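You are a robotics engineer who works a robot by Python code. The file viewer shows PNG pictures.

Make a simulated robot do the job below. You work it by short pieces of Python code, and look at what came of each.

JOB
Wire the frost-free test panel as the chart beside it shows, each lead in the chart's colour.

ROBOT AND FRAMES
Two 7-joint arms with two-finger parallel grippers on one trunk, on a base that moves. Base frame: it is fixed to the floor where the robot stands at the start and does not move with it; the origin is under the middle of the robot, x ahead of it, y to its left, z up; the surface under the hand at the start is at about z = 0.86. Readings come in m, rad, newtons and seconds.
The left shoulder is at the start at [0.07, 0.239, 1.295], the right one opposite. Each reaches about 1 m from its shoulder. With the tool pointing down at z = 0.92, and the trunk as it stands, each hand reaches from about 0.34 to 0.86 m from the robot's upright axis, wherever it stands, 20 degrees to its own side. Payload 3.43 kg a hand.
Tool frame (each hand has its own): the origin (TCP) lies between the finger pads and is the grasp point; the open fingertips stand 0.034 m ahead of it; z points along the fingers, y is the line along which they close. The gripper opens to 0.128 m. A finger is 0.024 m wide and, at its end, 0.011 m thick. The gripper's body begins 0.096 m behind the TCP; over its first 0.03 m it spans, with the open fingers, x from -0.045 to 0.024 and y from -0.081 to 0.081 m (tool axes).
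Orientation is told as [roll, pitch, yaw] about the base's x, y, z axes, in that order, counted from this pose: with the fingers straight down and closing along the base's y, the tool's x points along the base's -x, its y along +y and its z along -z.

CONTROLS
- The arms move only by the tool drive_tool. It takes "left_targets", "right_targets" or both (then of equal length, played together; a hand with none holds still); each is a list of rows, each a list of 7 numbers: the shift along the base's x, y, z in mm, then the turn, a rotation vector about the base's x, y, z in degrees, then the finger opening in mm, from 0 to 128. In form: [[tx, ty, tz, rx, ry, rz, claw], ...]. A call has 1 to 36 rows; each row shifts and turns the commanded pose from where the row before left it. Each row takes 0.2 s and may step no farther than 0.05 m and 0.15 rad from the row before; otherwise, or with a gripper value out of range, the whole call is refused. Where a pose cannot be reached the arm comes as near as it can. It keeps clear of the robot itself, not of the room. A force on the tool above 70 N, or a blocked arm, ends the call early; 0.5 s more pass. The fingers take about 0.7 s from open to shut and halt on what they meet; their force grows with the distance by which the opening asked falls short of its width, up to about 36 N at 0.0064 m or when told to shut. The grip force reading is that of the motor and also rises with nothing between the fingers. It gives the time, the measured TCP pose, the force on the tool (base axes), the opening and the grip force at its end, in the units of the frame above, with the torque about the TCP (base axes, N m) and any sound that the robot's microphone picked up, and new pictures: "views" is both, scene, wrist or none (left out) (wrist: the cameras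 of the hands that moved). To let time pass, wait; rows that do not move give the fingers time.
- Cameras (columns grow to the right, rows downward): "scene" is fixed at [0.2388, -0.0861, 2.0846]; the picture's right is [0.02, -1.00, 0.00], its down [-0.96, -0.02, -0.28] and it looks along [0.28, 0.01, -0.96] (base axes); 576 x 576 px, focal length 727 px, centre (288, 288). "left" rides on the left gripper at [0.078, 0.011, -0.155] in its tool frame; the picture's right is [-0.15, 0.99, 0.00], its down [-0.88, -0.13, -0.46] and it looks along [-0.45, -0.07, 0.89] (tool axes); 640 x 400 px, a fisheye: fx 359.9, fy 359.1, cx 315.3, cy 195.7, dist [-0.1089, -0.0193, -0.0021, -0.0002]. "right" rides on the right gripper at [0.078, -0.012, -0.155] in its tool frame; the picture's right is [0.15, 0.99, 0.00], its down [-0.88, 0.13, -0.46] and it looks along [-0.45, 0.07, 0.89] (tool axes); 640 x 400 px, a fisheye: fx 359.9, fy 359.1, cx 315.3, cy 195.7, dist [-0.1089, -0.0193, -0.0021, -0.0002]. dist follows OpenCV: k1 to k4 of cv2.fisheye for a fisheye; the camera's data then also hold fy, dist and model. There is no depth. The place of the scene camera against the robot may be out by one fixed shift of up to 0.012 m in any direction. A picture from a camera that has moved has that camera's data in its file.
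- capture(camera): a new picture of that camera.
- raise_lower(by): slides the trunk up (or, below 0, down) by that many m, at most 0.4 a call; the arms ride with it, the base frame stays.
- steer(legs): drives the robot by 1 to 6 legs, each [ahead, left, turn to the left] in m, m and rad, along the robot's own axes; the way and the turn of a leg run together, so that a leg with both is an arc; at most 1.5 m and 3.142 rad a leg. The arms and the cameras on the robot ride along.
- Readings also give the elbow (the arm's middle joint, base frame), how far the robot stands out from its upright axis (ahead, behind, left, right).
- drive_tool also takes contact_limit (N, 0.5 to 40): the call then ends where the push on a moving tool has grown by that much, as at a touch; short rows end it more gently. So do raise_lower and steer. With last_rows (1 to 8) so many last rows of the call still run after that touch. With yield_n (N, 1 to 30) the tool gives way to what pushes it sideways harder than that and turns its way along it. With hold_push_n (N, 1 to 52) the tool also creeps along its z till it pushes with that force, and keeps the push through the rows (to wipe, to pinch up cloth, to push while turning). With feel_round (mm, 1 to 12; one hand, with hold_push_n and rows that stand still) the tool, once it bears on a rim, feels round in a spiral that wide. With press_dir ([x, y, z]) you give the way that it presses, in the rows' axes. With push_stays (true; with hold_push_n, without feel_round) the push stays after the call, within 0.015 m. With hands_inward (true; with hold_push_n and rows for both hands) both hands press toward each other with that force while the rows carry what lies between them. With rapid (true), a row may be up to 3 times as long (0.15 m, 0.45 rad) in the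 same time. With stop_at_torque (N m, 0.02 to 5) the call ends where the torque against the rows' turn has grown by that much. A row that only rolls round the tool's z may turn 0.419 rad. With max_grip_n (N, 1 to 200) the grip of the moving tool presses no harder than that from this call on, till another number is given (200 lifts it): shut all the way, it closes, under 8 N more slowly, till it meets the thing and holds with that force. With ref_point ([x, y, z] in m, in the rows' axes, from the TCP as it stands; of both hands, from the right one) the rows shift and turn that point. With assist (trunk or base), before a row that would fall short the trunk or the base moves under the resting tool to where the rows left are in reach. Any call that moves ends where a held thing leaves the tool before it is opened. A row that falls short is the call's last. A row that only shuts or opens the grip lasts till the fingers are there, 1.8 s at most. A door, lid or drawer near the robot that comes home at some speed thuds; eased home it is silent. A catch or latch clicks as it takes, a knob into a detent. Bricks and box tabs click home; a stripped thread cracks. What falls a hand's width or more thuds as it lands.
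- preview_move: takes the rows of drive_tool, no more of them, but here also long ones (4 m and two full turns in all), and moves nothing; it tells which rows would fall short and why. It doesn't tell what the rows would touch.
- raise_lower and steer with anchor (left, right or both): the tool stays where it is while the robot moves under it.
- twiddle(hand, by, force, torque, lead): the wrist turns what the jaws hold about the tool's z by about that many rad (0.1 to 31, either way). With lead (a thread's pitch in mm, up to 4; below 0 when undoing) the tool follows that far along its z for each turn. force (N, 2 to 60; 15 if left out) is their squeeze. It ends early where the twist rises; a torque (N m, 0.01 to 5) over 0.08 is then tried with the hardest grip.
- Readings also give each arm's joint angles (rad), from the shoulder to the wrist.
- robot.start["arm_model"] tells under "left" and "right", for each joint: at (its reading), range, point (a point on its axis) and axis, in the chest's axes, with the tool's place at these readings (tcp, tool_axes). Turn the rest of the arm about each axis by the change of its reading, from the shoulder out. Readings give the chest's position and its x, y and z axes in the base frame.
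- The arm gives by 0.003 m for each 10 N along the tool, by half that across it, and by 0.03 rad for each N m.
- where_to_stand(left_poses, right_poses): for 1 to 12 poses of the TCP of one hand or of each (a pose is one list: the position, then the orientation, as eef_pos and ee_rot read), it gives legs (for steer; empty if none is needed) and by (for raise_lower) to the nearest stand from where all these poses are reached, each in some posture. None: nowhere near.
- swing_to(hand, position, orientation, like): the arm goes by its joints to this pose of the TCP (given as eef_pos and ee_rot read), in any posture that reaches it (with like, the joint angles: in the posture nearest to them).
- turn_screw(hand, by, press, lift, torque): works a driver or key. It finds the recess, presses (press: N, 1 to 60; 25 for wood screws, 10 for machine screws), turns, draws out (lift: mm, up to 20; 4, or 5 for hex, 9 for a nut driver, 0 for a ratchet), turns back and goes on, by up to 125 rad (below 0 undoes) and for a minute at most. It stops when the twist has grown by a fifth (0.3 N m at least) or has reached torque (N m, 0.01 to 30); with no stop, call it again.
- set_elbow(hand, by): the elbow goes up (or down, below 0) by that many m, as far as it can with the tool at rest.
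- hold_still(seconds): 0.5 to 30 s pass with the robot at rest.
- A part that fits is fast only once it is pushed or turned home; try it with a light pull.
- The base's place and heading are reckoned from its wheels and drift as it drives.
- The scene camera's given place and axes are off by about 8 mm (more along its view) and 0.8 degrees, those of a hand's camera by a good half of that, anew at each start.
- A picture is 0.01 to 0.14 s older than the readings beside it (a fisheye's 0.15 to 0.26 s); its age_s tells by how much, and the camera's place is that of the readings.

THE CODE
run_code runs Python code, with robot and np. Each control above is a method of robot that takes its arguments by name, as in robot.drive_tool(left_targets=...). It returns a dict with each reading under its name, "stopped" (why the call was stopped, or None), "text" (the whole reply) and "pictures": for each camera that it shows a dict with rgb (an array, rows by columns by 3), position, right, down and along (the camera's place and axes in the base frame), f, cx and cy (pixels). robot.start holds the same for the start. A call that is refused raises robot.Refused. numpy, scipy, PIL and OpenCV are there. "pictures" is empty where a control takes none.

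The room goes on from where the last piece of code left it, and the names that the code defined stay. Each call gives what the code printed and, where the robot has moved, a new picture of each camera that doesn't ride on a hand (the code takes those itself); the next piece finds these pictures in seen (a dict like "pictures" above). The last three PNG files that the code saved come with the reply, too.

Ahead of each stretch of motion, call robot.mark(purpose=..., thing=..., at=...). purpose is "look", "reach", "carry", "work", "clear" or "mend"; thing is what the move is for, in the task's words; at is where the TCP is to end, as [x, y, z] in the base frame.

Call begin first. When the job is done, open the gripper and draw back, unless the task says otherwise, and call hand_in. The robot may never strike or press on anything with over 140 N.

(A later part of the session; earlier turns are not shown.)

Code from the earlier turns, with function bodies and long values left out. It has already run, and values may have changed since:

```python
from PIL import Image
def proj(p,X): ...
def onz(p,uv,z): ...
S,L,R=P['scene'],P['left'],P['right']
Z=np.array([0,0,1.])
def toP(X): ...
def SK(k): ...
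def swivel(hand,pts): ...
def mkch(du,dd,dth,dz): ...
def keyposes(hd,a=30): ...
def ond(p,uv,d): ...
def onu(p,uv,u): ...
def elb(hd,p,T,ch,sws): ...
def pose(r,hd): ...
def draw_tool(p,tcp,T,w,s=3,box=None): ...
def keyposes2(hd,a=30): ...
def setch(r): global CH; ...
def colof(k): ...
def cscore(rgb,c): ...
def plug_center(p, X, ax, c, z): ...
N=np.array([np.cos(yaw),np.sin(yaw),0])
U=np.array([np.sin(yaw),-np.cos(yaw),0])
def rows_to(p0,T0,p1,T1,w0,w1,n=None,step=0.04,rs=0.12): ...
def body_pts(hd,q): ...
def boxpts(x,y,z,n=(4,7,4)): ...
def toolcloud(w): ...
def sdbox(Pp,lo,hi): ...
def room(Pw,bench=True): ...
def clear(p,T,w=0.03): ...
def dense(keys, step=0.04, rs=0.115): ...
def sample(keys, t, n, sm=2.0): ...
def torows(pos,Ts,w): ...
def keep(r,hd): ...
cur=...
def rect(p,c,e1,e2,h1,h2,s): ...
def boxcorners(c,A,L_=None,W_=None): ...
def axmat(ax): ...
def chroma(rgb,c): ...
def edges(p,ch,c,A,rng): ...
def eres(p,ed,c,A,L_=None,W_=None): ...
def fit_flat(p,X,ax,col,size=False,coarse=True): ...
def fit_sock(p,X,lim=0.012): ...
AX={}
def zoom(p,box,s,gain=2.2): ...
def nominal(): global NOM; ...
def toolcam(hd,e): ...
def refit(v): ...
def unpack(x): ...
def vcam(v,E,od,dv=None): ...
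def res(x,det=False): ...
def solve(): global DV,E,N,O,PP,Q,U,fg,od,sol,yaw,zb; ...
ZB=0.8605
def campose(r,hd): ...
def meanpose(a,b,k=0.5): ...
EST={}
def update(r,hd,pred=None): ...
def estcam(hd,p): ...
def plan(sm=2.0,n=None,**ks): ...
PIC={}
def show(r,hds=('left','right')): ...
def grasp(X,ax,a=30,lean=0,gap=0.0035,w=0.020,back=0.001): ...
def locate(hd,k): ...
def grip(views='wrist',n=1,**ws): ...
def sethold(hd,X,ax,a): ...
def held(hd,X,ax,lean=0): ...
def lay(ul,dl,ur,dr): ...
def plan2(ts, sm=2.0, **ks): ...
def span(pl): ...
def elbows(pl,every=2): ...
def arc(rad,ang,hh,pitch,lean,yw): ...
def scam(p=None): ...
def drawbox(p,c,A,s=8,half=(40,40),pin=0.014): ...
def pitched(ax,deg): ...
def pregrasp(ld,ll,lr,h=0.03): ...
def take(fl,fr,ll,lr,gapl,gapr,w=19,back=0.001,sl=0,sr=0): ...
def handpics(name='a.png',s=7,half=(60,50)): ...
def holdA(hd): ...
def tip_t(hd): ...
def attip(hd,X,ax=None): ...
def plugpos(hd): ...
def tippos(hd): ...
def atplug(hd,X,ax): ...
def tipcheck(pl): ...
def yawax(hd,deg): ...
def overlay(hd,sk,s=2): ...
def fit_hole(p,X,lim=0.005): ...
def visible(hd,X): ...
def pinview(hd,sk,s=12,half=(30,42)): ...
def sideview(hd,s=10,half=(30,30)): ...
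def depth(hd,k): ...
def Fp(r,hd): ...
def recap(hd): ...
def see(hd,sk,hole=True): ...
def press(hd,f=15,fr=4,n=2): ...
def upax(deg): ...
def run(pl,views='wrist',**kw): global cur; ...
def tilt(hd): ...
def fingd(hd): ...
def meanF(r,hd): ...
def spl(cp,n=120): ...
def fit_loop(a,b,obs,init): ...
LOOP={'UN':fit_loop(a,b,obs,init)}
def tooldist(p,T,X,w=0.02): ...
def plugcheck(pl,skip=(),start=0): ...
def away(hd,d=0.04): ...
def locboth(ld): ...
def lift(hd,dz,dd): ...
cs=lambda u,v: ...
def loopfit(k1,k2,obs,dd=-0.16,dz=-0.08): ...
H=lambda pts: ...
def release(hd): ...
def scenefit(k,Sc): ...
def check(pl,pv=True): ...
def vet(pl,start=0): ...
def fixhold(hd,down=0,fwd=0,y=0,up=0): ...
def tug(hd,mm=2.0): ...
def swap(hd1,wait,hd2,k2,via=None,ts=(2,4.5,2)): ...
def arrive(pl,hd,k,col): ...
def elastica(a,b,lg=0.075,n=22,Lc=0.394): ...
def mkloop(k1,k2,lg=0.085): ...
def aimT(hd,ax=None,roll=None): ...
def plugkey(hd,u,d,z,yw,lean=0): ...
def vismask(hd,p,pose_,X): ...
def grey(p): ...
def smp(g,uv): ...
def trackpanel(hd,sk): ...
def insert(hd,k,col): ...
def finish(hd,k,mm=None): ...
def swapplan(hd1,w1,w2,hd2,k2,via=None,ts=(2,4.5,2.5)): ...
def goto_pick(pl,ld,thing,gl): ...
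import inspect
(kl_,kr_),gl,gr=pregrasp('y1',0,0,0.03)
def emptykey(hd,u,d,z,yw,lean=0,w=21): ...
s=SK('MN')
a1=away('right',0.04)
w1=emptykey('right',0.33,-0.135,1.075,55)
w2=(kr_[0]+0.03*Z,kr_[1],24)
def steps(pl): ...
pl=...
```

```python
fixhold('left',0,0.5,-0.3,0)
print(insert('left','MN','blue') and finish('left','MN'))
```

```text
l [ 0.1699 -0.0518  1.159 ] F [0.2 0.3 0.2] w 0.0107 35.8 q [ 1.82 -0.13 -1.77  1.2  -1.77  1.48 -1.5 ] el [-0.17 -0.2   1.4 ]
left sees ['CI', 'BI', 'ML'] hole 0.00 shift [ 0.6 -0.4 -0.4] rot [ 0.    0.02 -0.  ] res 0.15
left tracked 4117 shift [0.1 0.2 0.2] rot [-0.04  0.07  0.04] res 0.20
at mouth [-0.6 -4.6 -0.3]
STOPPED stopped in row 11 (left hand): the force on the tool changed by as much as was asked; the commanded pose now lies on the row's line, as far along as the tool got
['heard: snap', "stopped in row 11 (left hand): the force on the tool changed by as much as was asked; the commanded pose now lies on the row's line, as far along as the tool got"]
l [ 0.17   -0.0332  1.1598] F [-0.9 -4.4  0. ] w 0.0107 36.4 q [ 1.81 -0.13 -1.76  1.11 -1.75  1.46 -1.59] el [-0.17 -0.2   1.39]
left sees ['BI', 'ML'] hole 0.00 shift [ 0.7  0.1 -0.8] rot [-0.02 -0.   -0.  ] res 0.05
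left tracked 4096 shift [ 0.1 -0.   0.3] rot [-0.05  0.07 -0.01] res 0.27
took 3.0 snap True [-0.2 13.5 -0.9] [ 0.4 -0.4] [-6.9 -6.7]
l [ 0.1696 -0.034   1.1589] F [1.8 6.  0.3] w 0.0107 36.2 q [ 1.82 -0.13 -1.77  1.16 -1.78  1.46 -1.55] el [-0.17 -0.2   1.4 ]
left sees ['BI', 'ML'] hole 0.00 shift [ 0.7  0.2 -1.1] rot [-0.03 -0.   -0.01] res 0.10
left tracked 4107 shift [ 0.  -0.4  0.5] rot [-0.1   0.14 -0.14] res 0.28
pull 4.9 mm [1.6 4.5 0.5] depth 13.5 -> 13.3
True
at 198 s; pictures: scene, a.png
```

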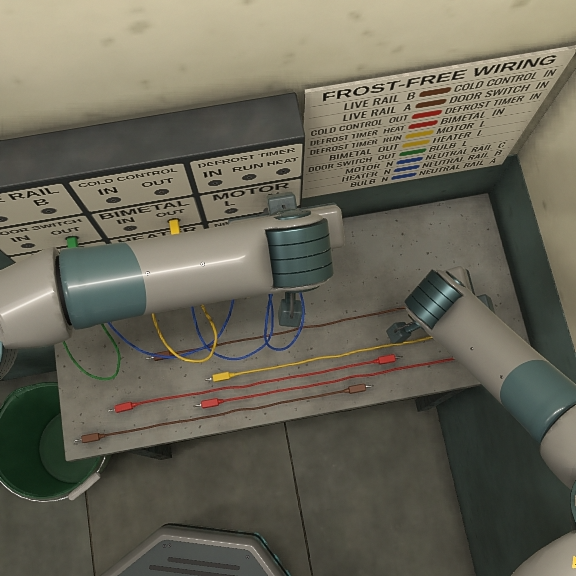

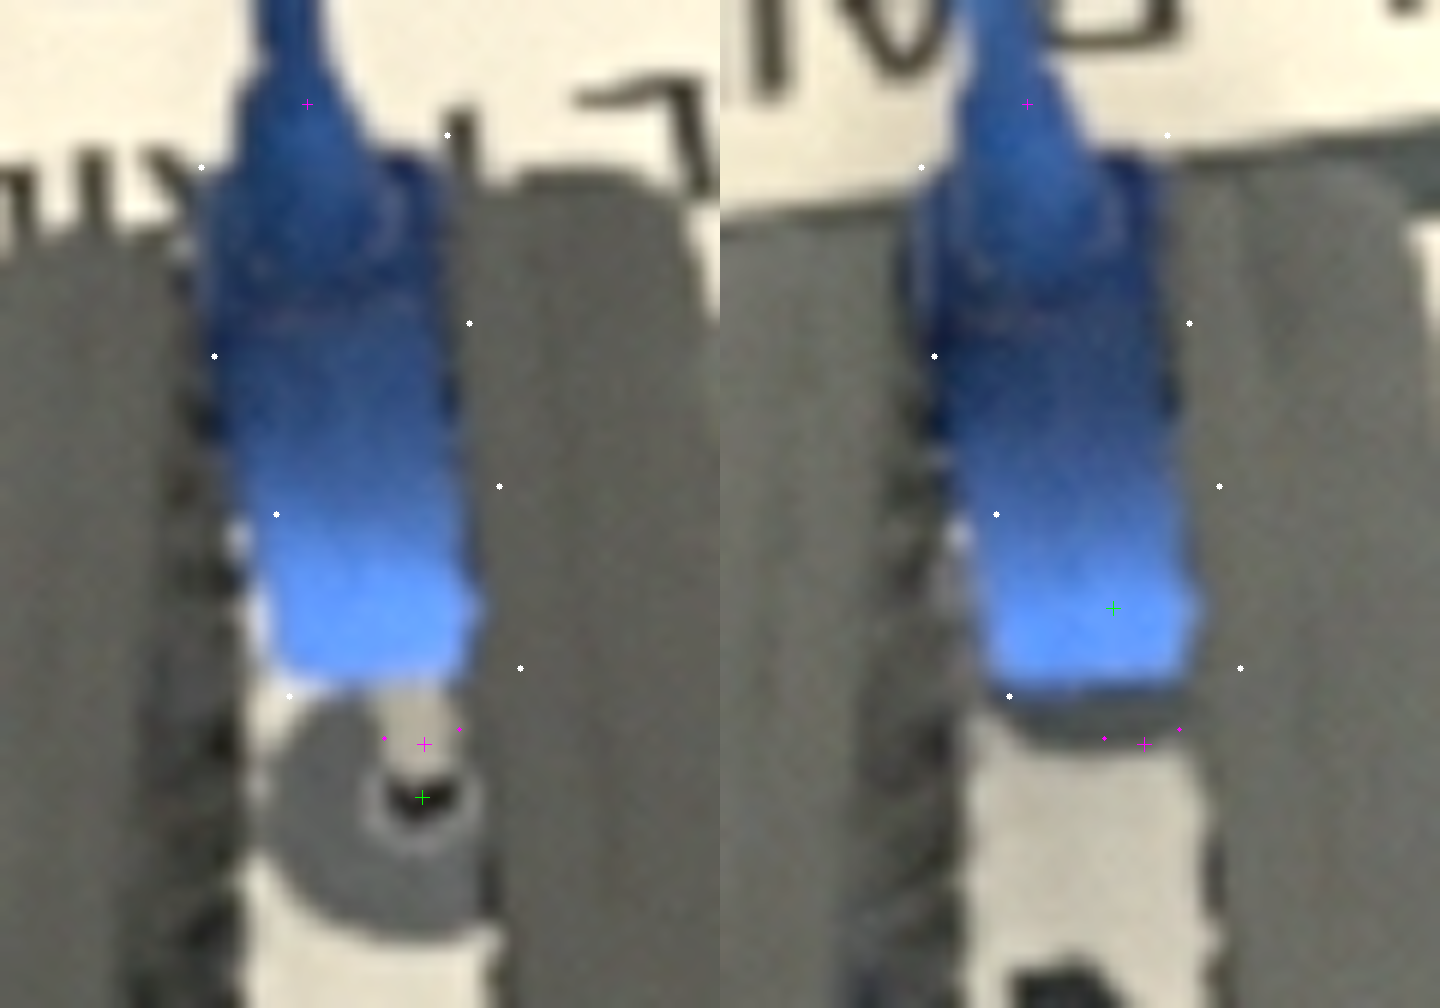

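```python
release('left'); LOOP['NC']=mkloop('NC','MN',0.105)
for k,L in LOOP.items():
    P=np.array([toP(x) for x in L]); i=P[:,1].argmin(); j=P[:,2].argmin(); print(k,'front',P[i].round(3),'low',P[j].round(3))
print('grasp',[ (k,tooldist(gl[0],gl[1],L)) for k,L in LOOP.items()])
a1=away('left',0.04)
v1=emptykey('left',0.09,-0.20,1.16,30)
v2=emptykey('left',0.065,-0.255,1.03,75)
v3=emptykey('left',0.065,-0.235,0.945,90,w=24)
pl=plan2([2,5,7,3.5,3],left=[a1,v1,v2,v3,kl_],right=[(*EST['right'],24)]*5)
print(vet(pl,2),steps(pl))
for i in range(0,len(pl['left'][0]),2):
    print(i,toP(pl['left'][0][i]).round(3),min([(*tooldist(pl['left'][0][i],pl['left'][1][i],L),k) for k,L in LOOP.items()]))
```

```text
l [ 0.1698 -0.0346  1.1584] F [-0.   0.3  0.2] w 0.0205 0.1 q [ 1.81 -0.12 -1.77  1.15 -1.78  1.45 -1.56] el [-0.17 -0.2   1.39]
UN front [-0.009 -0.151  0.944] low [-0.009 -0.151  0.944]
HN front [ 0.082 -0.169  0.931] low [ 0.082 -0.169  0.931]
UL front [-0.106 -0.185  1.023] low [-0.15  -0.153  0.987]
HL front [ 0.038 -0.181  1.016] low [-0.008 -0.15   0.982]
NC front [ 0.163 -0.194  1.033] low [ 0.18  -0.138  0.985]
grasp [('UN', (0.011, 'house')), ('HN', (-0.012, 'fing')), ('UL', (0.152, 'wrist')), ('HL', (0.03, 'wrist')), ('NC', (-0.042, 'wrist'))]
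left 23 rows; least room (0.046, 'house/panel') at 0
right 23 rows; least room (0.0794, 'fing/rwall') at 0
hands apart 0.036 at 22
left elbow umax -0.141 forearm to panel 0.125 j6max 1.77 err 0.0000 q [ 1.52 -0.19 -1.98  1.14 -1.43  1.67  0.05]
right elbow umax 0.448 forearm to panel 0.183 j6max 1.33 err 0.0000 q [ 1.61  0.76 -2.08  1.5  -1.96  1.33 -1.  ]
left to seated plugs (0.007, 'fing', 'MN', 2) to loops (-0.027, 'wrist', 'NC', 23)
right to seated plugs (0.162, 'cam', 'NC', 2) to loops (0.131, 'cam', 'NC', 2)
steps {'left': (33.1, 0.11), 'right': (0.0, 0.0)}
True True
0 [ 0.17  -0.035  1.158] (0.007, 'fing', 'NC')
2 [ 0.17  -0.044  1.175] (0.013, 'fing', 'NC')
4 [ 0.155 -0.081  1.187] (0.028, 'fing', 'NC')
6 [ 0.124 -0.138  1.174] (0.035, 'fing', 'NC')
8 [ 0.095 -0.191  1.159] (0.061, 'fing', 'NC')
10 [ 0.084 -0.214  1.127] (0.05, 'fing', 'HL')
12 [ 0.077 -0.229  1.091] (0.035, 'fing', 'HL')
14 [ 0.07  -0.245  1.054] (0.036, 'fing', 'HL')
16 [ 0.065 -0.251  1.014] (0.029, 'house', 'NC')
18 [ 0.065 -0.24   0.967] (0.005, 'house', 'NC')
20 [ 0.064 -0.216  0.94 ] (-0.006, 'wrist', 'NC')
22 [ 0.063 -0.186  0.931] (-0.024, 'wrist', 'NC')
at 200 s; pictures: scene
```

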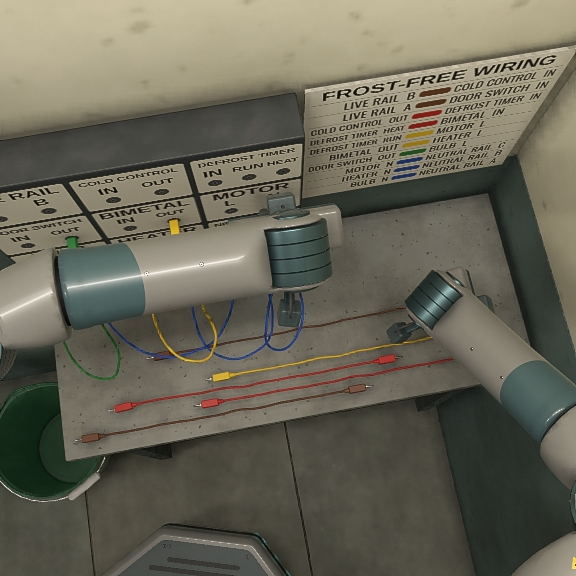

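```python
(kl_,kr_),gl,gr=pregrasp('y1',12,0,0.026)
print('grasp',[ (k,tooldist(gl[0],gl[1],L)) for k,L in LOOP.items()])
v1=emptykey('left',0.09,-0.19,1.16,30,3)
v2=emptykey('left',0.065,-0.24,1.03,75,10)
v3=emptykey('left',0.063,-0.22,0.95,90,12,w=24)
pl=plan2([2,5,7,3.5,2.5],left=[a1,v1,v2,v3,kl_],right=[(*EST['right'],24)]*5)
print(vet(pl,2),steps(pl))
for i in range(0,len(pl['left'][0]),2):
    print(i,toP(pl['left'][0][i]).round(3),min([(*tooldist(pl['left'][0][i],pl['left'][1][i],L),k) for k,L in LOOP.items()]))
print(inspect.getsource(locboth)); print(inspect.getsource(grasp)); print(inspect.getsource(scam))
```

```text
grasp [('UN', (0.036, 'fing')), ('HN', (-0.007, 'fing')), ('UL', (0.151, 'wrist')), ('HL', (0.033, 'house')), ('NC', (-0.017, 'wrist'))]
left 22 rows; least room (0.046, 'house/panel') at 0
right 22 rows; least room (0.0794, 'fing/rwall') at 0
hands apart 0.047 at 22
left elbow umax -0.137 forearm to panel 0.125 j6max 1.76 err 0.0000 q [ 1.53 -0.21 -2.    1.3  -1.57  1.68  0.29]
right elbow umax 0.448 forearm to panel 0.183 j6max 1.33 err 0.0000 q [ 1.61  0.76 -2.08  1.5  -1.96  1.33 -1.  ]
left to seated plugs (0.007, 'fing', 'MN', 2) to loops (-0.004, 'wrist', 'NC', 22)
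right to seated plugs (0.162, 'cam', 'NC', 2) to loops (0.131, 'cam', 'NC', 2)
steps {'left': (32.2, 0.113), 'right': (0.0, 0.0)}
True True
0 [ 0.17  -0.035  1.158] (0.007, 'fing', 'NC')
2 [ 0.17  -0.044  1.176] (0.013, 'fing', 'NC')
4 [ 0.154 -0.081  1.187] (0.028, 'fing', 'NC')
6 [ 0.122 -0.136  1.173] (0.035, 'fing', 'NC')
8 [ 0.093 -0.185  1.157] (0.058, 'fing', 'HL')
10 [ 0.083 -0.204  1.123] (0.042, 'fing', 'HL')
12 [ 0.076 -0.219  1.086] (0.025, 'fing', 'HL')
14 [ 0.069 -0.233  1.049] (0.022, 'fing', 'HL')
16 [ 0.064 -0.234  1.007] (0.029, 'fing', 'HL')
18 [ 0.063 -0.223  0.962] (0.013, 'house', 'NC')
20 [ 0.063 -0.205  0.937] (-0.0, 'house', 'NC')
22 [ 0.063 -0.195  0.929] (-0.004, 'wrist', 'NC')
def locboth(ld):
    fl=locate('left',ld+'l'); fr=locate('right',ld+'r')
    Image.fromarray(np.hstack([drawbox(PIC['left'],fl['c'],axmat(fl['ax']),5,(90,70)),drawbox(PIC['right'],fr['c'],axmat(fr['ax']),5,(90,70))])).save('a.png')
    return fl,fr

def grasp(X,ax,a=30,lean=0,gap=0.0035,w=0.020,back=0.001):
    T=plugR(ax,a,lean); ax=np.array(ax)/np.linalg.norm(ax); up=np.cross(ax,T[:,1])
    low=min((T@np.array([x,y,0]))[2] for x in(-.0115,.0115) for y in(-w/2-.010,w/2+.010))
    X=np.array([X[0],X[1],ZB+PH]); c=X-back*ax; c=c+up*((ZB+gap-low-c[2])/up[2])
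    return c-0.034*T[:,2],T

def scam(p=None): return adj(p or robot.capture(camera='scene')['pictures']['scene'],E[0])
at 200 s; pictures: scene
```

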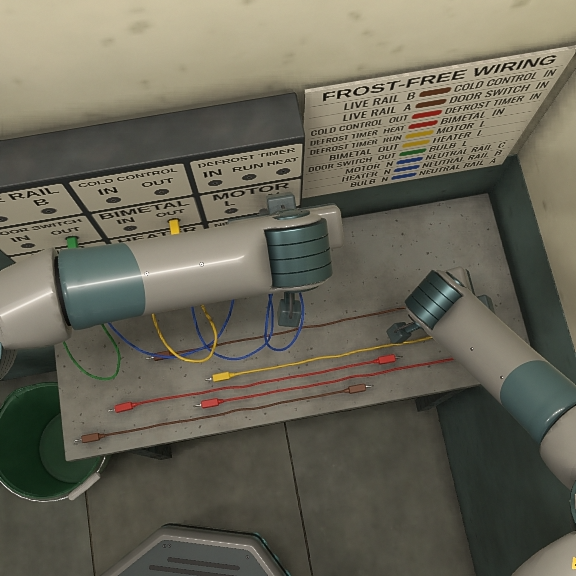

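```python
fl,fr=goto_pick(pl,'y1','yellow lead (both plugs)',gl)
```

```text
Traceback (most recent call last):
  File "code77", line 4, in goto_pick
    r=run(pl); Image.fromarray(np.hstack([PIC['left']['rgb'],PIC['right']['rgb']])).save('b.png'); return locboth(ld)
  File "code48", line 12, in run
    if hd in r['pictures']: PIC[hd]=estcam(hd,r['pictures'][hd])
                                    ~~~~~~^^^^^^^^^^^^^^^^^^^^^^
  File "code23", line 16, in estcam
    c=toolcam(hd,E[CI_[hd]]); t,T=EST[hd]; c['rgb']=p['rgb']; c['position']=T@c['position']+t
  File "code22", line 13, in toolcam
    p=dict(L if hd=='left' else R); p['position']=NOM[hd][0]; p['right'],p['down'],p['along']=NOM[hd][1].T; return adj(p,e)
ValueError: dictionary update sequence element #0 has length 3; 2 is required
at 204 s; pictures: scene
```

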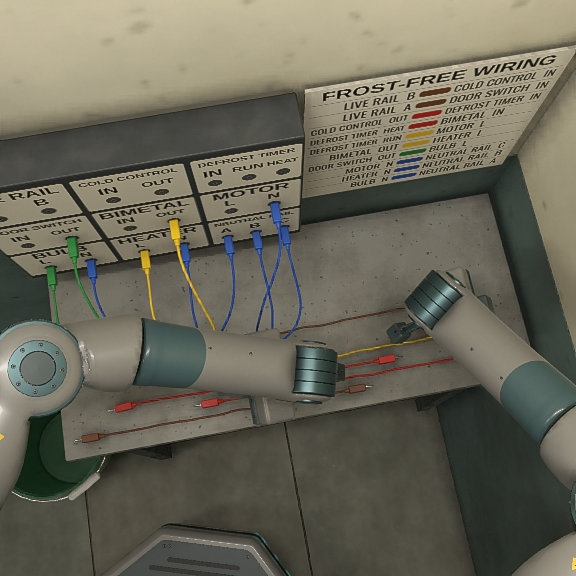

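```python
import types,dis
def gnames(code):
    s_=set(i_.argval for i_ in dis.get_instructions(code) if i_.opname=='LOAD_GLOBAL')
    for c_ in code.co_consts:
        if isinstance(c_,types.CodeType): s_|=gnames(c_)
    return s_
G_={}
for n_,f_ in list(globals().items()):
    if isinstance(f_,types.FunctionType) and f_.__globals__ is globals():
        for g_ in gnames(f_.__code__):
            if g_ in globals() and not callable(globals()[g_]) and not isinstance(globals()[g_],types.ModuleType): G_.setdefault(g_,[]).append(n_)
print({g_:v_[:3] for g_,v_ in G_.items()})
print(type(R), R.keys() if isinstance(R,dict) else None)
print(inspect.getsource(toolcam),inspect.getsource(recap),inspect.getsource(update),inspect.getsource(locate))
```

```text
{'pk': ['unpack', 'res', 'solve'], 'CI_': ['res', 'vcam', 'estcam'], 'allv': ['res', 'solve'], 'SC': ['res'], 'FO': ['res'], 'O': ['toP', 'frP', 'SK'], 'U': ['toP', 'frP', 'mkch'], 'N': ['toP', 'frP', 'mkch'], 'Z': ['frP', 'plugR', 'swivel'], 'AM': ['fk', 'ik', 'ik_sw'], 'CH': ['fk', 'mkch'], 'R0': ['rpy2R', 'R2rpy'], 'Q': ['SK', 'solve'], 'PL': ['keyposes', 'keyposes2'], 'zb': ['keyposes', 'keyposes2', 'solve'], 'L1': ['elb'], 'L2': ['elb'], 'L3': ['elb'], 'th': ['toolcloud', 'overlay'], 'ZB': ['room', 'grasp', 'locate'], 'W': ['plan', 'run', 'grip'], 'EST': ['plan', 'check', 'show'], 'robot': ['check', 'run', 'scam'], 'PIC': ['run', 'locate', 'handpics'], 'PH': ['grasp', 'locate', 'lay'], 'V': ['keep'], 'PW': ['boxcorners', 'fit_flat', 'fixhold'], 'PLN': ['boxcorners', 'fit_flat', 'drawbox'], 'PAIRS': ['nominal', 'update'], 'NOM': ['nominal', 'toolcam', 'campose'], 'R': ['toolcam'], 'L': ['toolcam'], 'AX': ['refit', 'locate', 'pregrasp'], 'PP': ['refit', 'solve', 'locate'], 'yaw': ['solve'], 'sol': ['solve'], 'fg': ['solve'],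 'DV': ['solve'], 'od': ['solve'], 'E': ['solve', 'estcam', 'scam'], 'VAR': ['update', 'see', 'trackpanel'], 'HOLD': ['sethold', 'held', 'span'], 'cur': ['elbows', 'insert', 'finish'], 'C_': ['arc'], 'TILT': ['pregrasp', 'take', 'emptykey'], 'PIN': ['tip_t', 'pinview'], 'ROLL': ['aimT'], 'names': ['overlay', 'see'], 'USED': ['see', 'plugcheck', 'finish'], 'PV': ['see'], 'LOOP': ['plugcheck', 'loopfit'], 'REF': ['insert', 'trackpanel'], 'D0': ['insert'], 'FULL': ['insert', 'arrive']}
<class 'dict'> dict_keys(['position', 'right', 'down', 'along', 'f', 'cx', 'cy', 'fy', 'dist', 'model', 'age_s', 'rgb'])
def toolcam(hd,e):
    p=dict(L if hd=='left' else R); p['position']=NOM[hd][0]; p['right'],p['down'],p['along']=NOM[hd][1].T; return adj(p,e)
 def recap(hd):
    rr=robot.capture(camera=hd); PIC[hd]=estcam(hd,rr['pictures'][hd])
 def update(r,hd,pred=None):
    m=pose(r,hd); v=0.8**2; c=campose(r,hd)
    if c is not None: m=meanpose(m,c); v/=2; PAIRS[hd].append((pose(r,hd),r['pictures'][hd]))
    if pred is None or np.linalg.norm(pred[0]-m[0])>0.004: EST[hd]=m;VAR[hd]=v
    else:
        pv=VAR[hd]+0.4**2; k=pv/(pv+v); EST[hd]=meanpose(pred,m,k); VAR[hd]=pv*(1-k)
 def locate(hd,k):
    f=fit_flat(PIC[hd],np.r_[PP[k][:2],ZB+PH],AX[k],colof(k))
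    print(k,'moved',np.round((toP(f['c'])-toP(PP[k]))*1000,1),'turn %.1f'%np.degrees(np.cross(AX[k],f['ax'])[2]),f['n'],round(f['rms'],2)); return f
at 204 s; pictures: none, as the robot has not moved
```

```python
L=robot.start['pictures']['left']; print({k_:L[k_] for k_ in('f','fy','cx','cy','dist')},{k_:R[k_] for k_ in('f','fy','cx','cy','dist')})
recap('left'); recap('right'); show(cur,['left','right'])
Image.fromarray(np.hstack([PIC['left']['rgb'],PIC['right']['rgb']])).save('b.png'); fl,fr=locboth('y1')
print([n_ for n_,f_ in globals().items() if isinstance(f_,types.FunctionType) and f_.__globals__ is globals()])
```

```text
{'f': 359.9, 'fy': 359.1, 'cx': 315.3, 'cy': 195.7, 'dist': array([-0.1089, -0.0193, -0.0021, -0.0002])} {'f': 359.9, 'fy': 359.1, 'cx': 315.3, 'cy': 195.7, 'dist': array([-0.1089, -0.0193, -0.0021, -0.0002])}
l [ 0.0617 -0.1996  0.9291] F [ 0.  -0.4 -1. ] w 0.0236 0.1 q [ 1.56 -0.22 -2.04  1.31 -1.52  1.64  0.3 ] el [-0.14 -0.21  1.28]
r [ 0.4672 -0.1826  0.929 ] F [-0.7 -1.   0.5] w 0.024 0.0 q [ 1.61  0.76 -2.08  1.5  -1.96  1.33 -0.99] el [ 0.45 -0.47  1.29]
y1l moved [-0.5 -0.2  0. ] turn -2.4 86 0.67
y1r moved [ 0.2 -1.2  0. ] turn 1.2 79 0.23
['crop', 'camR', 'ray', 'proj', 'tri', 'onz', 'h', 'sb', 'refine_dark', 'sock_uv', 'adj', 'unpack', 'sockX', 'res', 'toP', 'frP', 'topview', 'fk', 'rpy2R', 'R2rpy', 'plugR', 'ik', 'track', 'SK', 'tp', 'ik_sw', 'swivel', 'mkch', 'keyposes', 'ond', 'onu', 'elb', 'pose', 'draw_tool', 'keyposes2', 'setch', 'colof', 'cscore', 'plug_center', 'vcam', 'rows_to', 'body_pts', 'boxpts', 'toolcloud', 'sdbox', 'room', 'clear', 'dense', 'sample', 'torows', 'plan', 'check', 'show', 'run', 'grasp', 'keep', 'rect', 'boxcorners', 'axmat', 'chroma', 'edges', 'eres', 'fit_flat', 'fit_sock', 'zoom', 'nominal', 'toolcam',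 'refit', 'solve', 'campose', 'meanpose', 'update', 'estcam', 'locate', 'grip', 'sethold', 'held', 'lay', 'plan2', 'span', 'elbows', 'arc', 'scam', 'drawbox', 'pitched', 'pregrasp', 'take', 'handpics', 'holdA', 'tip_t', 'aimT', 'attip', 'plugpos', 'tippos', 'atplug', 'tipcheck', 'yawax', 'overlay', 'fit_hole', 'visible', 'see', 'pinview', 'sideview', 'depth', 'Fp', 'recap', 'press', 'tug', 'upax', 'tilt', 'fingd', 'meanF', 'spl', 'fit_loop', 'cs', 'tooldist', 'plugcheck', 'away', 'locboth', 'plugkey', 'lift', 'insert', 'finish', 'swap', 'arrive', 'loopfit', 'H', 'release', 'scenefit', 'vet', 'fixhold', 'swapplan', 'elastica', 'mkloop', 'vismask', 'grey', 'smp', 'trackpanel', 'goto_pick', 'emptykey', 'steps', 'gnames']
at 204 s; pictures: b.png, a.png
```

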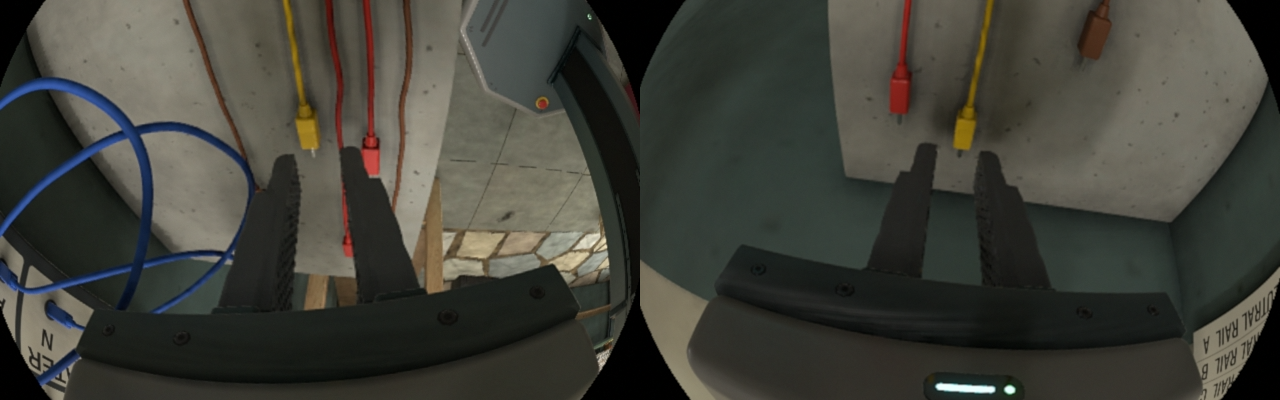

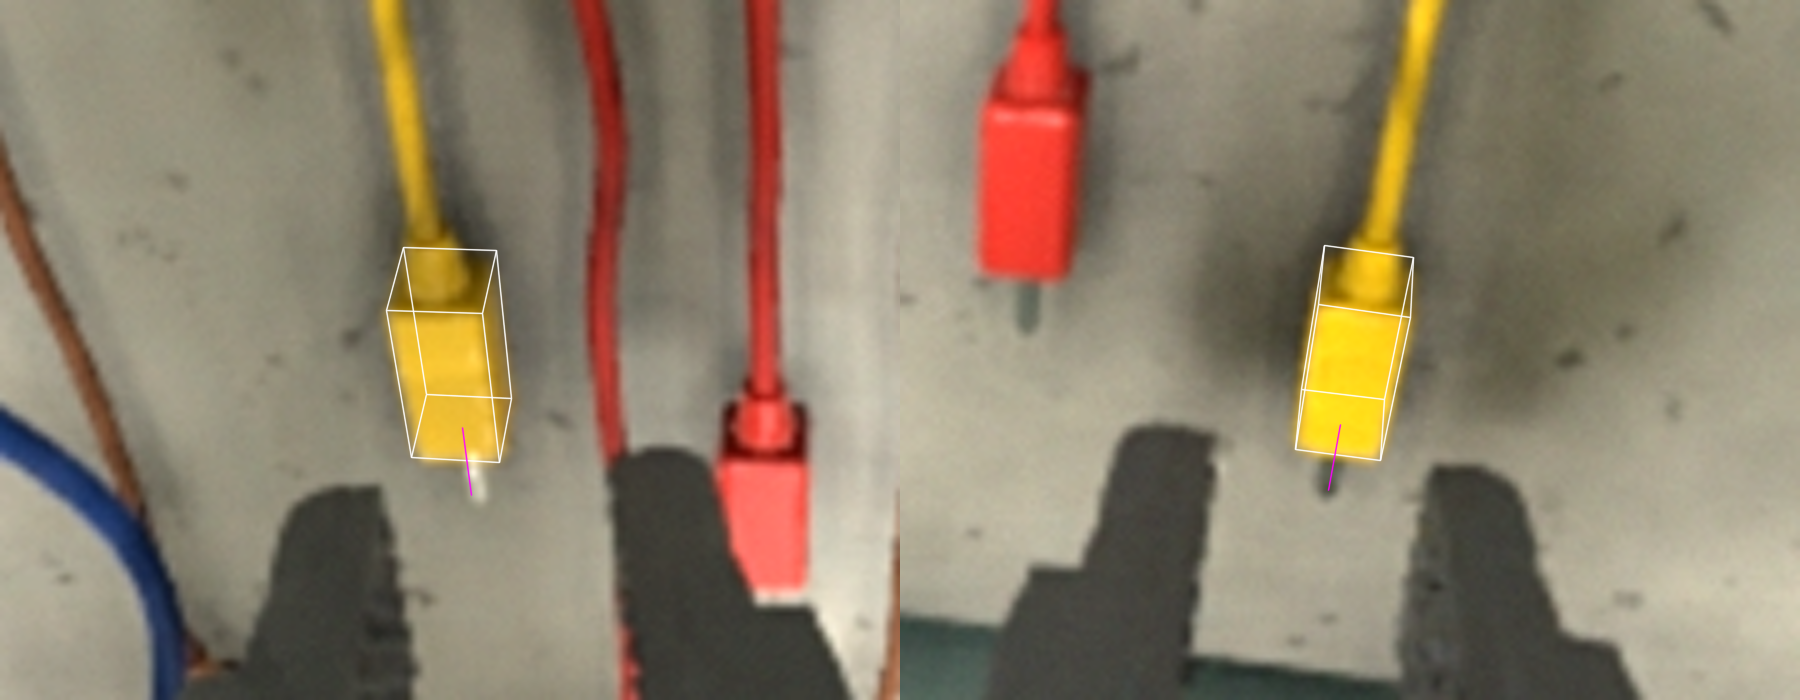

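```python
c0_=np.array(proj(PIC['left'],fl['c'])).ravel(); print(c0_)
for (x_,y_) in((608,200),(602,300),(606,400),(612,450),(765,300),(478,495),(428,230),(415,150)):
    X_=onz(PIC['left'],c0_+np.array([x_-450,y_-350])/5,ZB+(0.002 if x_>500 else 0.005)); print((x_,y_),((toP(X_)-toP(fl['c']))*1000).round(1))
print(toP(fl['c']+fl['ax'])-toP(fl['c']),toP(fl['c']+AX['y1l'])-toP(fl['c']))
```

```text
[308.0082 127.8047]
(608, 200) [ 22.5 -21.3  -3.7]
(602, 300) [  5.9 -19.4  -3.7]
(606, 400) [-12.5 -18.7  -3.7]
(612, 450) [-22.4 -18.8  -3.7]
(765, 300) [  6.9 -39.7  -3.7]
(478, 495) [-29.5   0.   -0.7]
(428, 230) [20.   0.2 -0.7]
(415, 150) [32.6 -0.1 -0.7]
[-0.9993  0.0361  0.    ] [-1.     -0.0054  0.    ]
at 204 s; pictures: none, as the robot has not moved
```

```python
fl['ax']=AX['y1l']*0.85+fl['ax']*0.15; fr['ax']=(fr['ax']+AX['y1r'])/2
for f_ in(fl,fr): f_['ax']/=np.linalg.norm(f_['ax'])
r=take(fl,fr,11,0,0.0012,0.0033,w=17,sl=0.0008,sr=0)
if r is not None: recap('left'); recap('right'); handpics()
```

```text
left 5 rows; least room (0.0987, 'house/bench') at 5
right 5 rows; least room (0.0794, 'fing/rwall') at 0
hands apart 0.043 at 5
l [ 0.0621 -0.1872  0.8996] F [ 0.3 -0.2  0.6] w 0.0165 0.1 q [ 1.51 -0.23 -2.07  1.22 -1.55  1.61  0.24] el [-0.13 -0.22  1.26]
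r [ 0.4657 -0.1795  0.8986] F [-0.8  0.1 -0.8] w 0.0168 0.0 q [ 1.56  0.74 -2.08  1.47 -2.    1.29 -0.98] el [ 0.44 -0.47  1.28]
height left over [-0.0004 -0.0006]
l [ 0.0626 -0.1873  0.9   ] F [-0.6 -1.2  3.7] w 0.011 35.7 q [ 1.51 -0.23 -2.07  1.22 -1.55  1.61  0.24] el [-0.13 -0.21  1.26]
r [ 0.4658 -0.1796  0.8988] F [-0.1  0.9 -0.8] w 0.0105 35.7 q [ 1.56  0.74 -2.08  1.47 -2.    1.29 -0.98] el [ 0.44 -0.47  1.28]
{'left': {'c': array([0.0005, 0.    , 0.0375]), 'a': 28}, 'right': {'c': array([-0.   ,  0.   ,  0.037]), 'a': 28}}
at 207 s; pictures: scene, a.png
```

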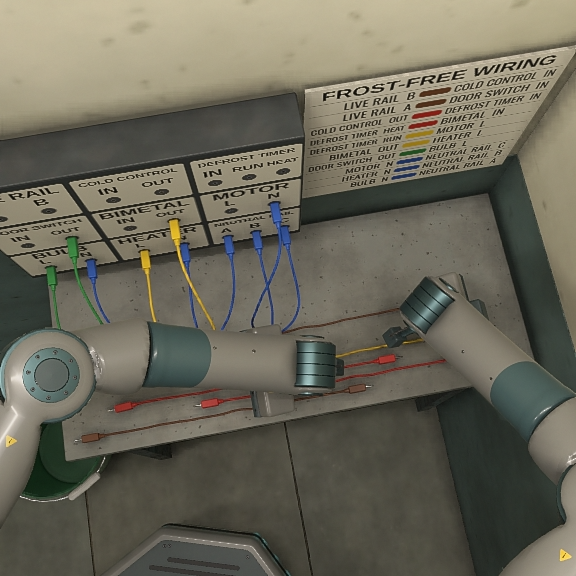

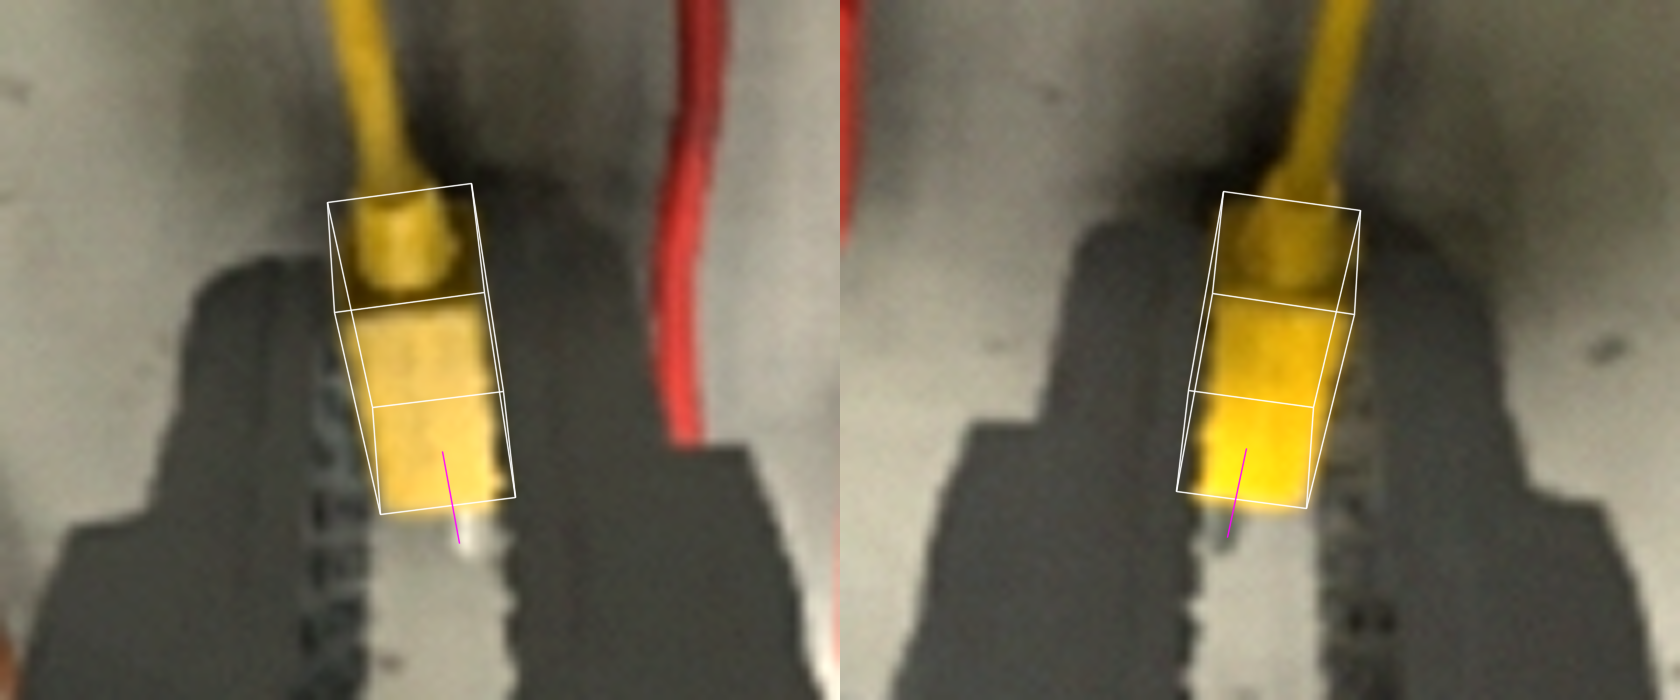

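```python
s=SK('ML')
kl=[lift('left',0.028,-0.008),plugkey('left',0.04,-0.235,0.925,90,8),plugkey('left',0.035,-0.235,1.05,62,3),(*attip('left',s-0.05*N+0.025*Z-0.025*U,upax(1)),0),(*attip('left',s-0.011*N,upax(1)),0)]
kr=[lift('right',0.028,-0.003),plugkey('right',0.465,-0.225,0.925,88),plugkey('right',0.42,-0.225,1.05,70),plugkey('right',0.365,-0.13,1.16,42),plugkey('right',0.36,-0.115,1.17,40)]
pl=plan2([1.5,2.5,4.5,9.5,2.5],left=kl,right=kr); print(vet(pl,2),steps(pl))
```

```text
left 23 rows; least room (0.0678, 'house/panel') at 23
right 23 rows; least room (0.0804, 'fing/rwall') at 0
hands apart 0.021 at 9
left elbow umax -0.129 forearm to panel 0.128 j6max 1.75 err 0.0000 q [ 1.87  0.02 -1.81  1.43 -1.74  1.45 -1.42]
right elbow umax 0.479 forearm to panel 0.184 j6max 1.50 err 0.0000 q [ 2.02  0.79 -1.9   1.77 -1.75  1.4  -1.77]
left tip d max -0.0110
right tip d max -0.0939
left to seated plugs (0.036, 'fing', 'MN', 23) to loops (-0.011, 'wrist', 'NC', 2)
right to seated plugs (0.157, 'wrist', 'MN', 2) to loops (0.115, 'cam', 'NC', 6)
span [0.438 0.438 0.438 0.435 0.431 0.425 0.418 0.409 0.4   0.391 0.382 0.372 0.362 0.351 0.341 0.33  0.32  0.31  0.299 0.289 0.28  0.272 0.267 0.265]
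steps {'left': (27.3, 0.111), 'right': (28.8, 0.068)}
False True
at 207 s; pictures: scene
```

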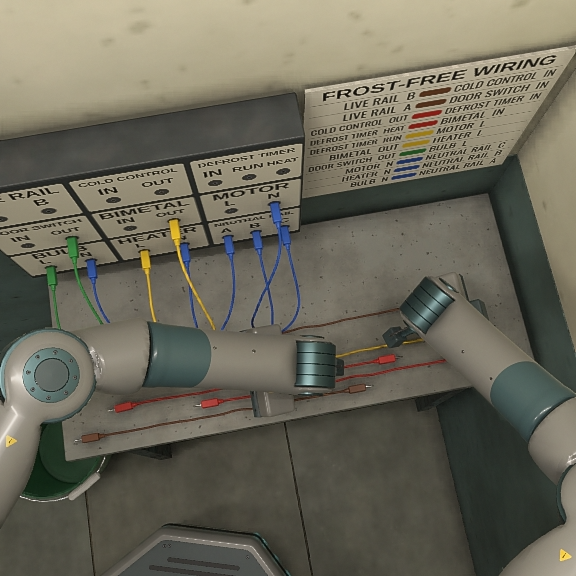

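```python
kl=[lift('left',0.028,-0.008),plugkey('left',0.025,-0.235,0.925,88,8),plugkey('left',-0.01,-0.235,1.06,58,3),(*attip('left',s-0.05*N+0.03*Z-0.03*U,upax(1)),0),(*attip('left',s-0.011*N,upax(1)),0)]
kr=[lift('right',0.028,-0.003),plugkey('right',0.455,-0.22,0.925,90),plugkey('right',0.40,-0.21,1.06,74),plugkey('right',0.355,-0.12,1.16,46),plugkey('right',0.355,-0.105,1.17,44)]
pl=plan2([1.5,2.5,5,9,2.5],left=kl,right=kr); print(vet(pl,2),steps(pl))
```

```text
left 23 rows; least room (0.0678, 'house/panel') at 23
right 23 rows; least room (0.0804, 'fing/rwall') at 0
hands apart 0.039 at 5
left elbow umax -0.129 forearm to panel 0.118 j6max 1.73 err 0.0000 q [ 1.87  0.02 -1.81  1.43 -1.74  1.45 -1.42]
right elbow umax 0.467 forearm to panel 0.177 j6max 1.54 err 0.0000 q [ 2.    0.75 -1.89  1.73 -1.75  1.43 -1.7 ]
left tip d max -0.0110
right tip d max -0.0852
left to seated plugs (0.036, 'fing', 'MN', 23) to loops (-0.011, 'wrist', 'NC', 2)
right to seated plugs (0.157, 'wrist', 'MN', 2) to loops (0.101, 'cam', 'NC', 6)
span [0.438 0.438 0.438 0.436 0.434 0.43  0.427 0.423 0.42  0.416 0.41  0.399 0.385 0.371 0.356 0.342 0.327 0.313 0.298 0.285 0.273 0.264 0.259 0.257]
steps {'left': (27.5, 0.11), 'right': (28.4, 0.055)}
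True True
at 207 s; pictures: scene
```

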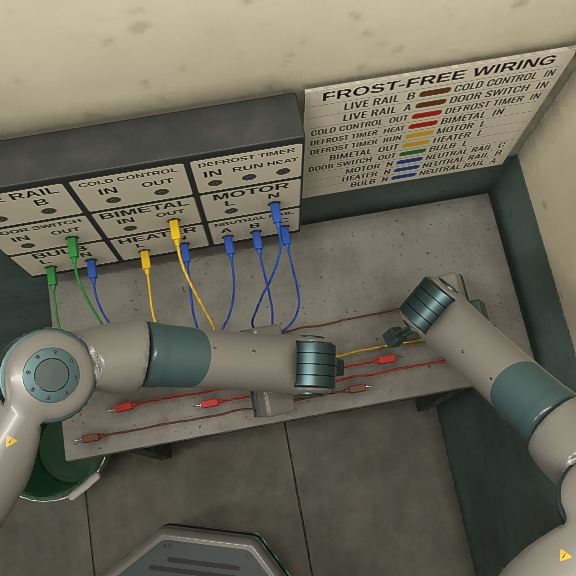

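```python
arrive(pl,'left','ML','yellow')
```

```text
l [ 0.1102 -0.0557  1.1589] F [ 0.4 -1.1  0.3] w 0.011 35.8 q [ 1.86  0.02 -1.8   1.43 -1.75  1.46 -1.42] el [-0.23 -0.18  1.42]
r [ 0.3432 -0.1175  1.2029] F [-0.5 -0.4  0.5] w 0.0105 35.8 q [ 2.    0.75 -1.9   1.74 -1.76  1.42 -1.7 ] el [ 0.43 -0.49  1.43]
left sees ['DI', 'BI'] hole 0.76 shift [ 0.4  1.6 -0. ] rot [ 0.02 -0.   -0.05] res 0.12
[ 0.4 -8.9 -0.8] [0.1 0.9]
right sees ['TH'] hole 0.00 shift [1.2 0.5 0.5] rot [ 0.01 -0.   -0.02] res 0.07
at 212 s; pictures: scene, a.png, b.png
```

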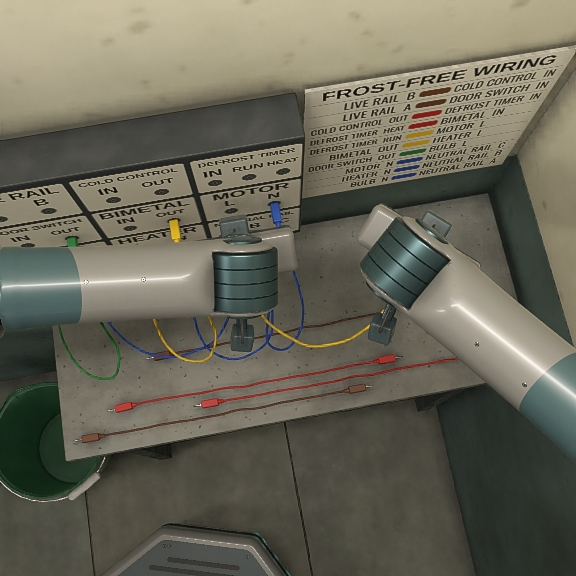

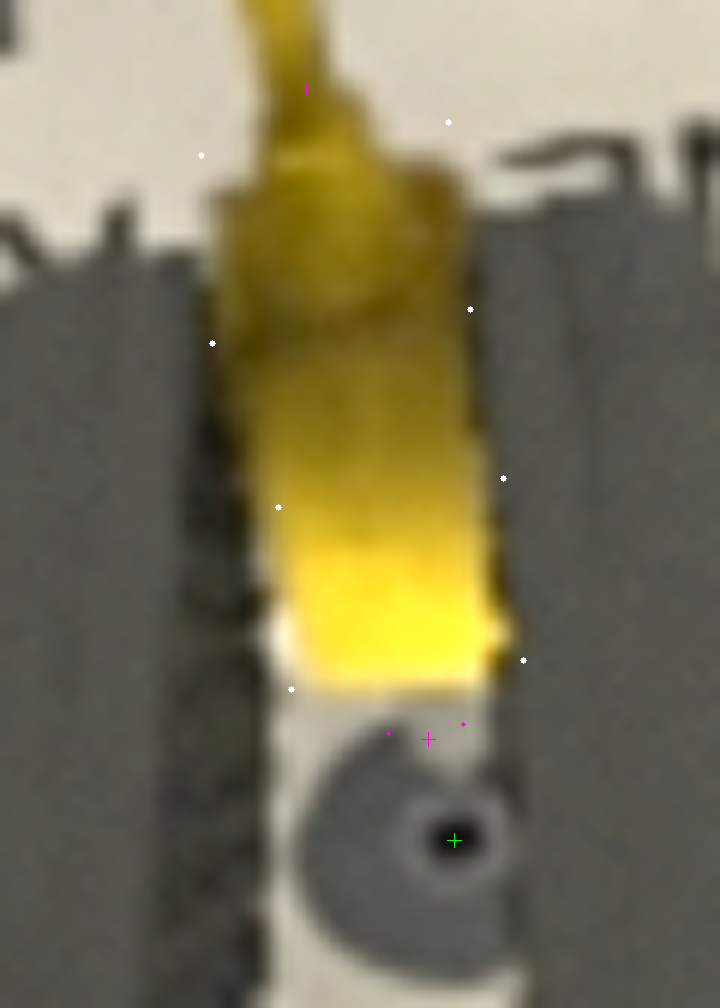

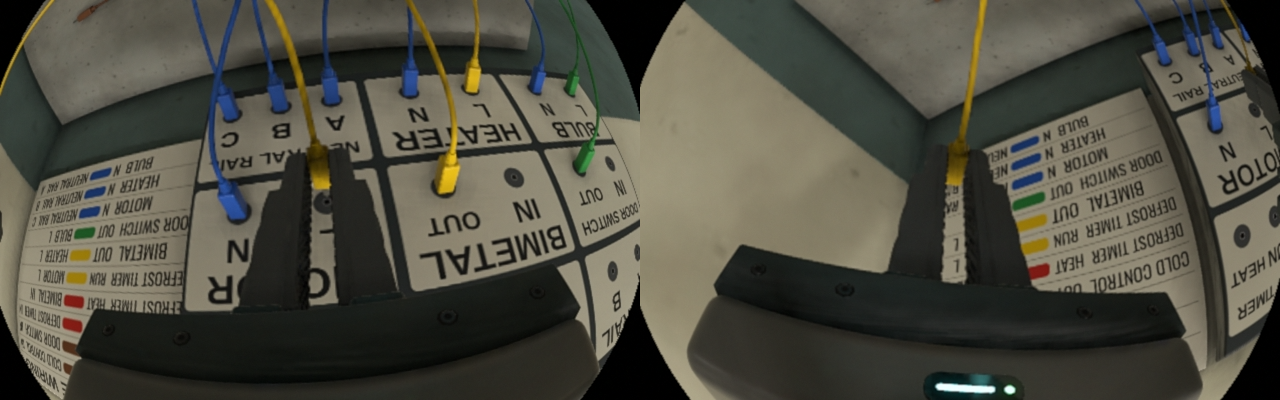

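```python
fixhold('left',0.5,0.8,0.7,0.3)
print(insert('left','ML','yellow') and finish('left','ML'))
Image.fromarray(pinview('right','TR')).save('b.png')
```

```text
l [ 0.1108 -0.0513  1.1587] F [0.5 0.4 0.2] w 0.011 36.3 q [ 1.86  0.02 -1.8   1.43 -1.76  1.45 -1.42] el [-0.23 -0.18  1.41]
left sees ['DI', 'BI'] hole 0.00 shift [ 0.3  0.3 -0.9] rot [-0.05 -0.01 -0.  ] res 0.17
left tracked 4506 shift [-0.3 -0.   0.7] rot [-0.24  0.07 -0.05] res 0.23
at mouth [ 0.3 -4.9 -0.6]
STOPPED stopped in row 11 (left hand): the force on the tool changed by as much as was asked; the commanded pose now lies on the row's line, as far along as the tool got
['heard: snap', "stopped in row 11 (left hand): the force on the tool changed by as much as was asked; the commanded pose now lies on the row's line, as far along as the tool got"]
l [ 0.1103 -0.0353  1.1597] F [-0.1 -3.8  1.8] w 0.011 35.6 q [ 1.85  0.01 -1.8   1.36 -1.75  1.45 -1.49] el [-0.23 -0.18  1.41]
left sees ['BI'] hole 0.00 shift [1.1 1.2 0.5] rot [ 0.   -0.   -0.02] res 0.07
left tracked 4598 shift [-0.4  0.6 -0. ] rot [-0.1  -0.04  0.04] res 0.29
took 2.9 snap True [ 0.1 12.5  0.5] [0.1 0.2] [-6.6 -6.6]
l [ 0.1107 -0.037   1.16  ] F [0.2 2.9 0.3] w 0.0109 36.1 q [ 1.86  0.01 -1.81  1.38 -1.77  1.45 -1.46] el [-0.23 -0.18  1.41]
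left sees ['BI'] hole 0.00 shift [1.3 1.2 0.4] rot [ 0.   -0.01 -0.02] res 0.08
left tracked 4568 shift [-1.1  1.4 -1. ] rot [-0.02 -0.76  0.15] res 0.30
pull 4.5 mm [0.6 2.9 0.6] depth 12.5 -> 12.3
True
at 217 s; pictures: scene, a.png, b.png
```

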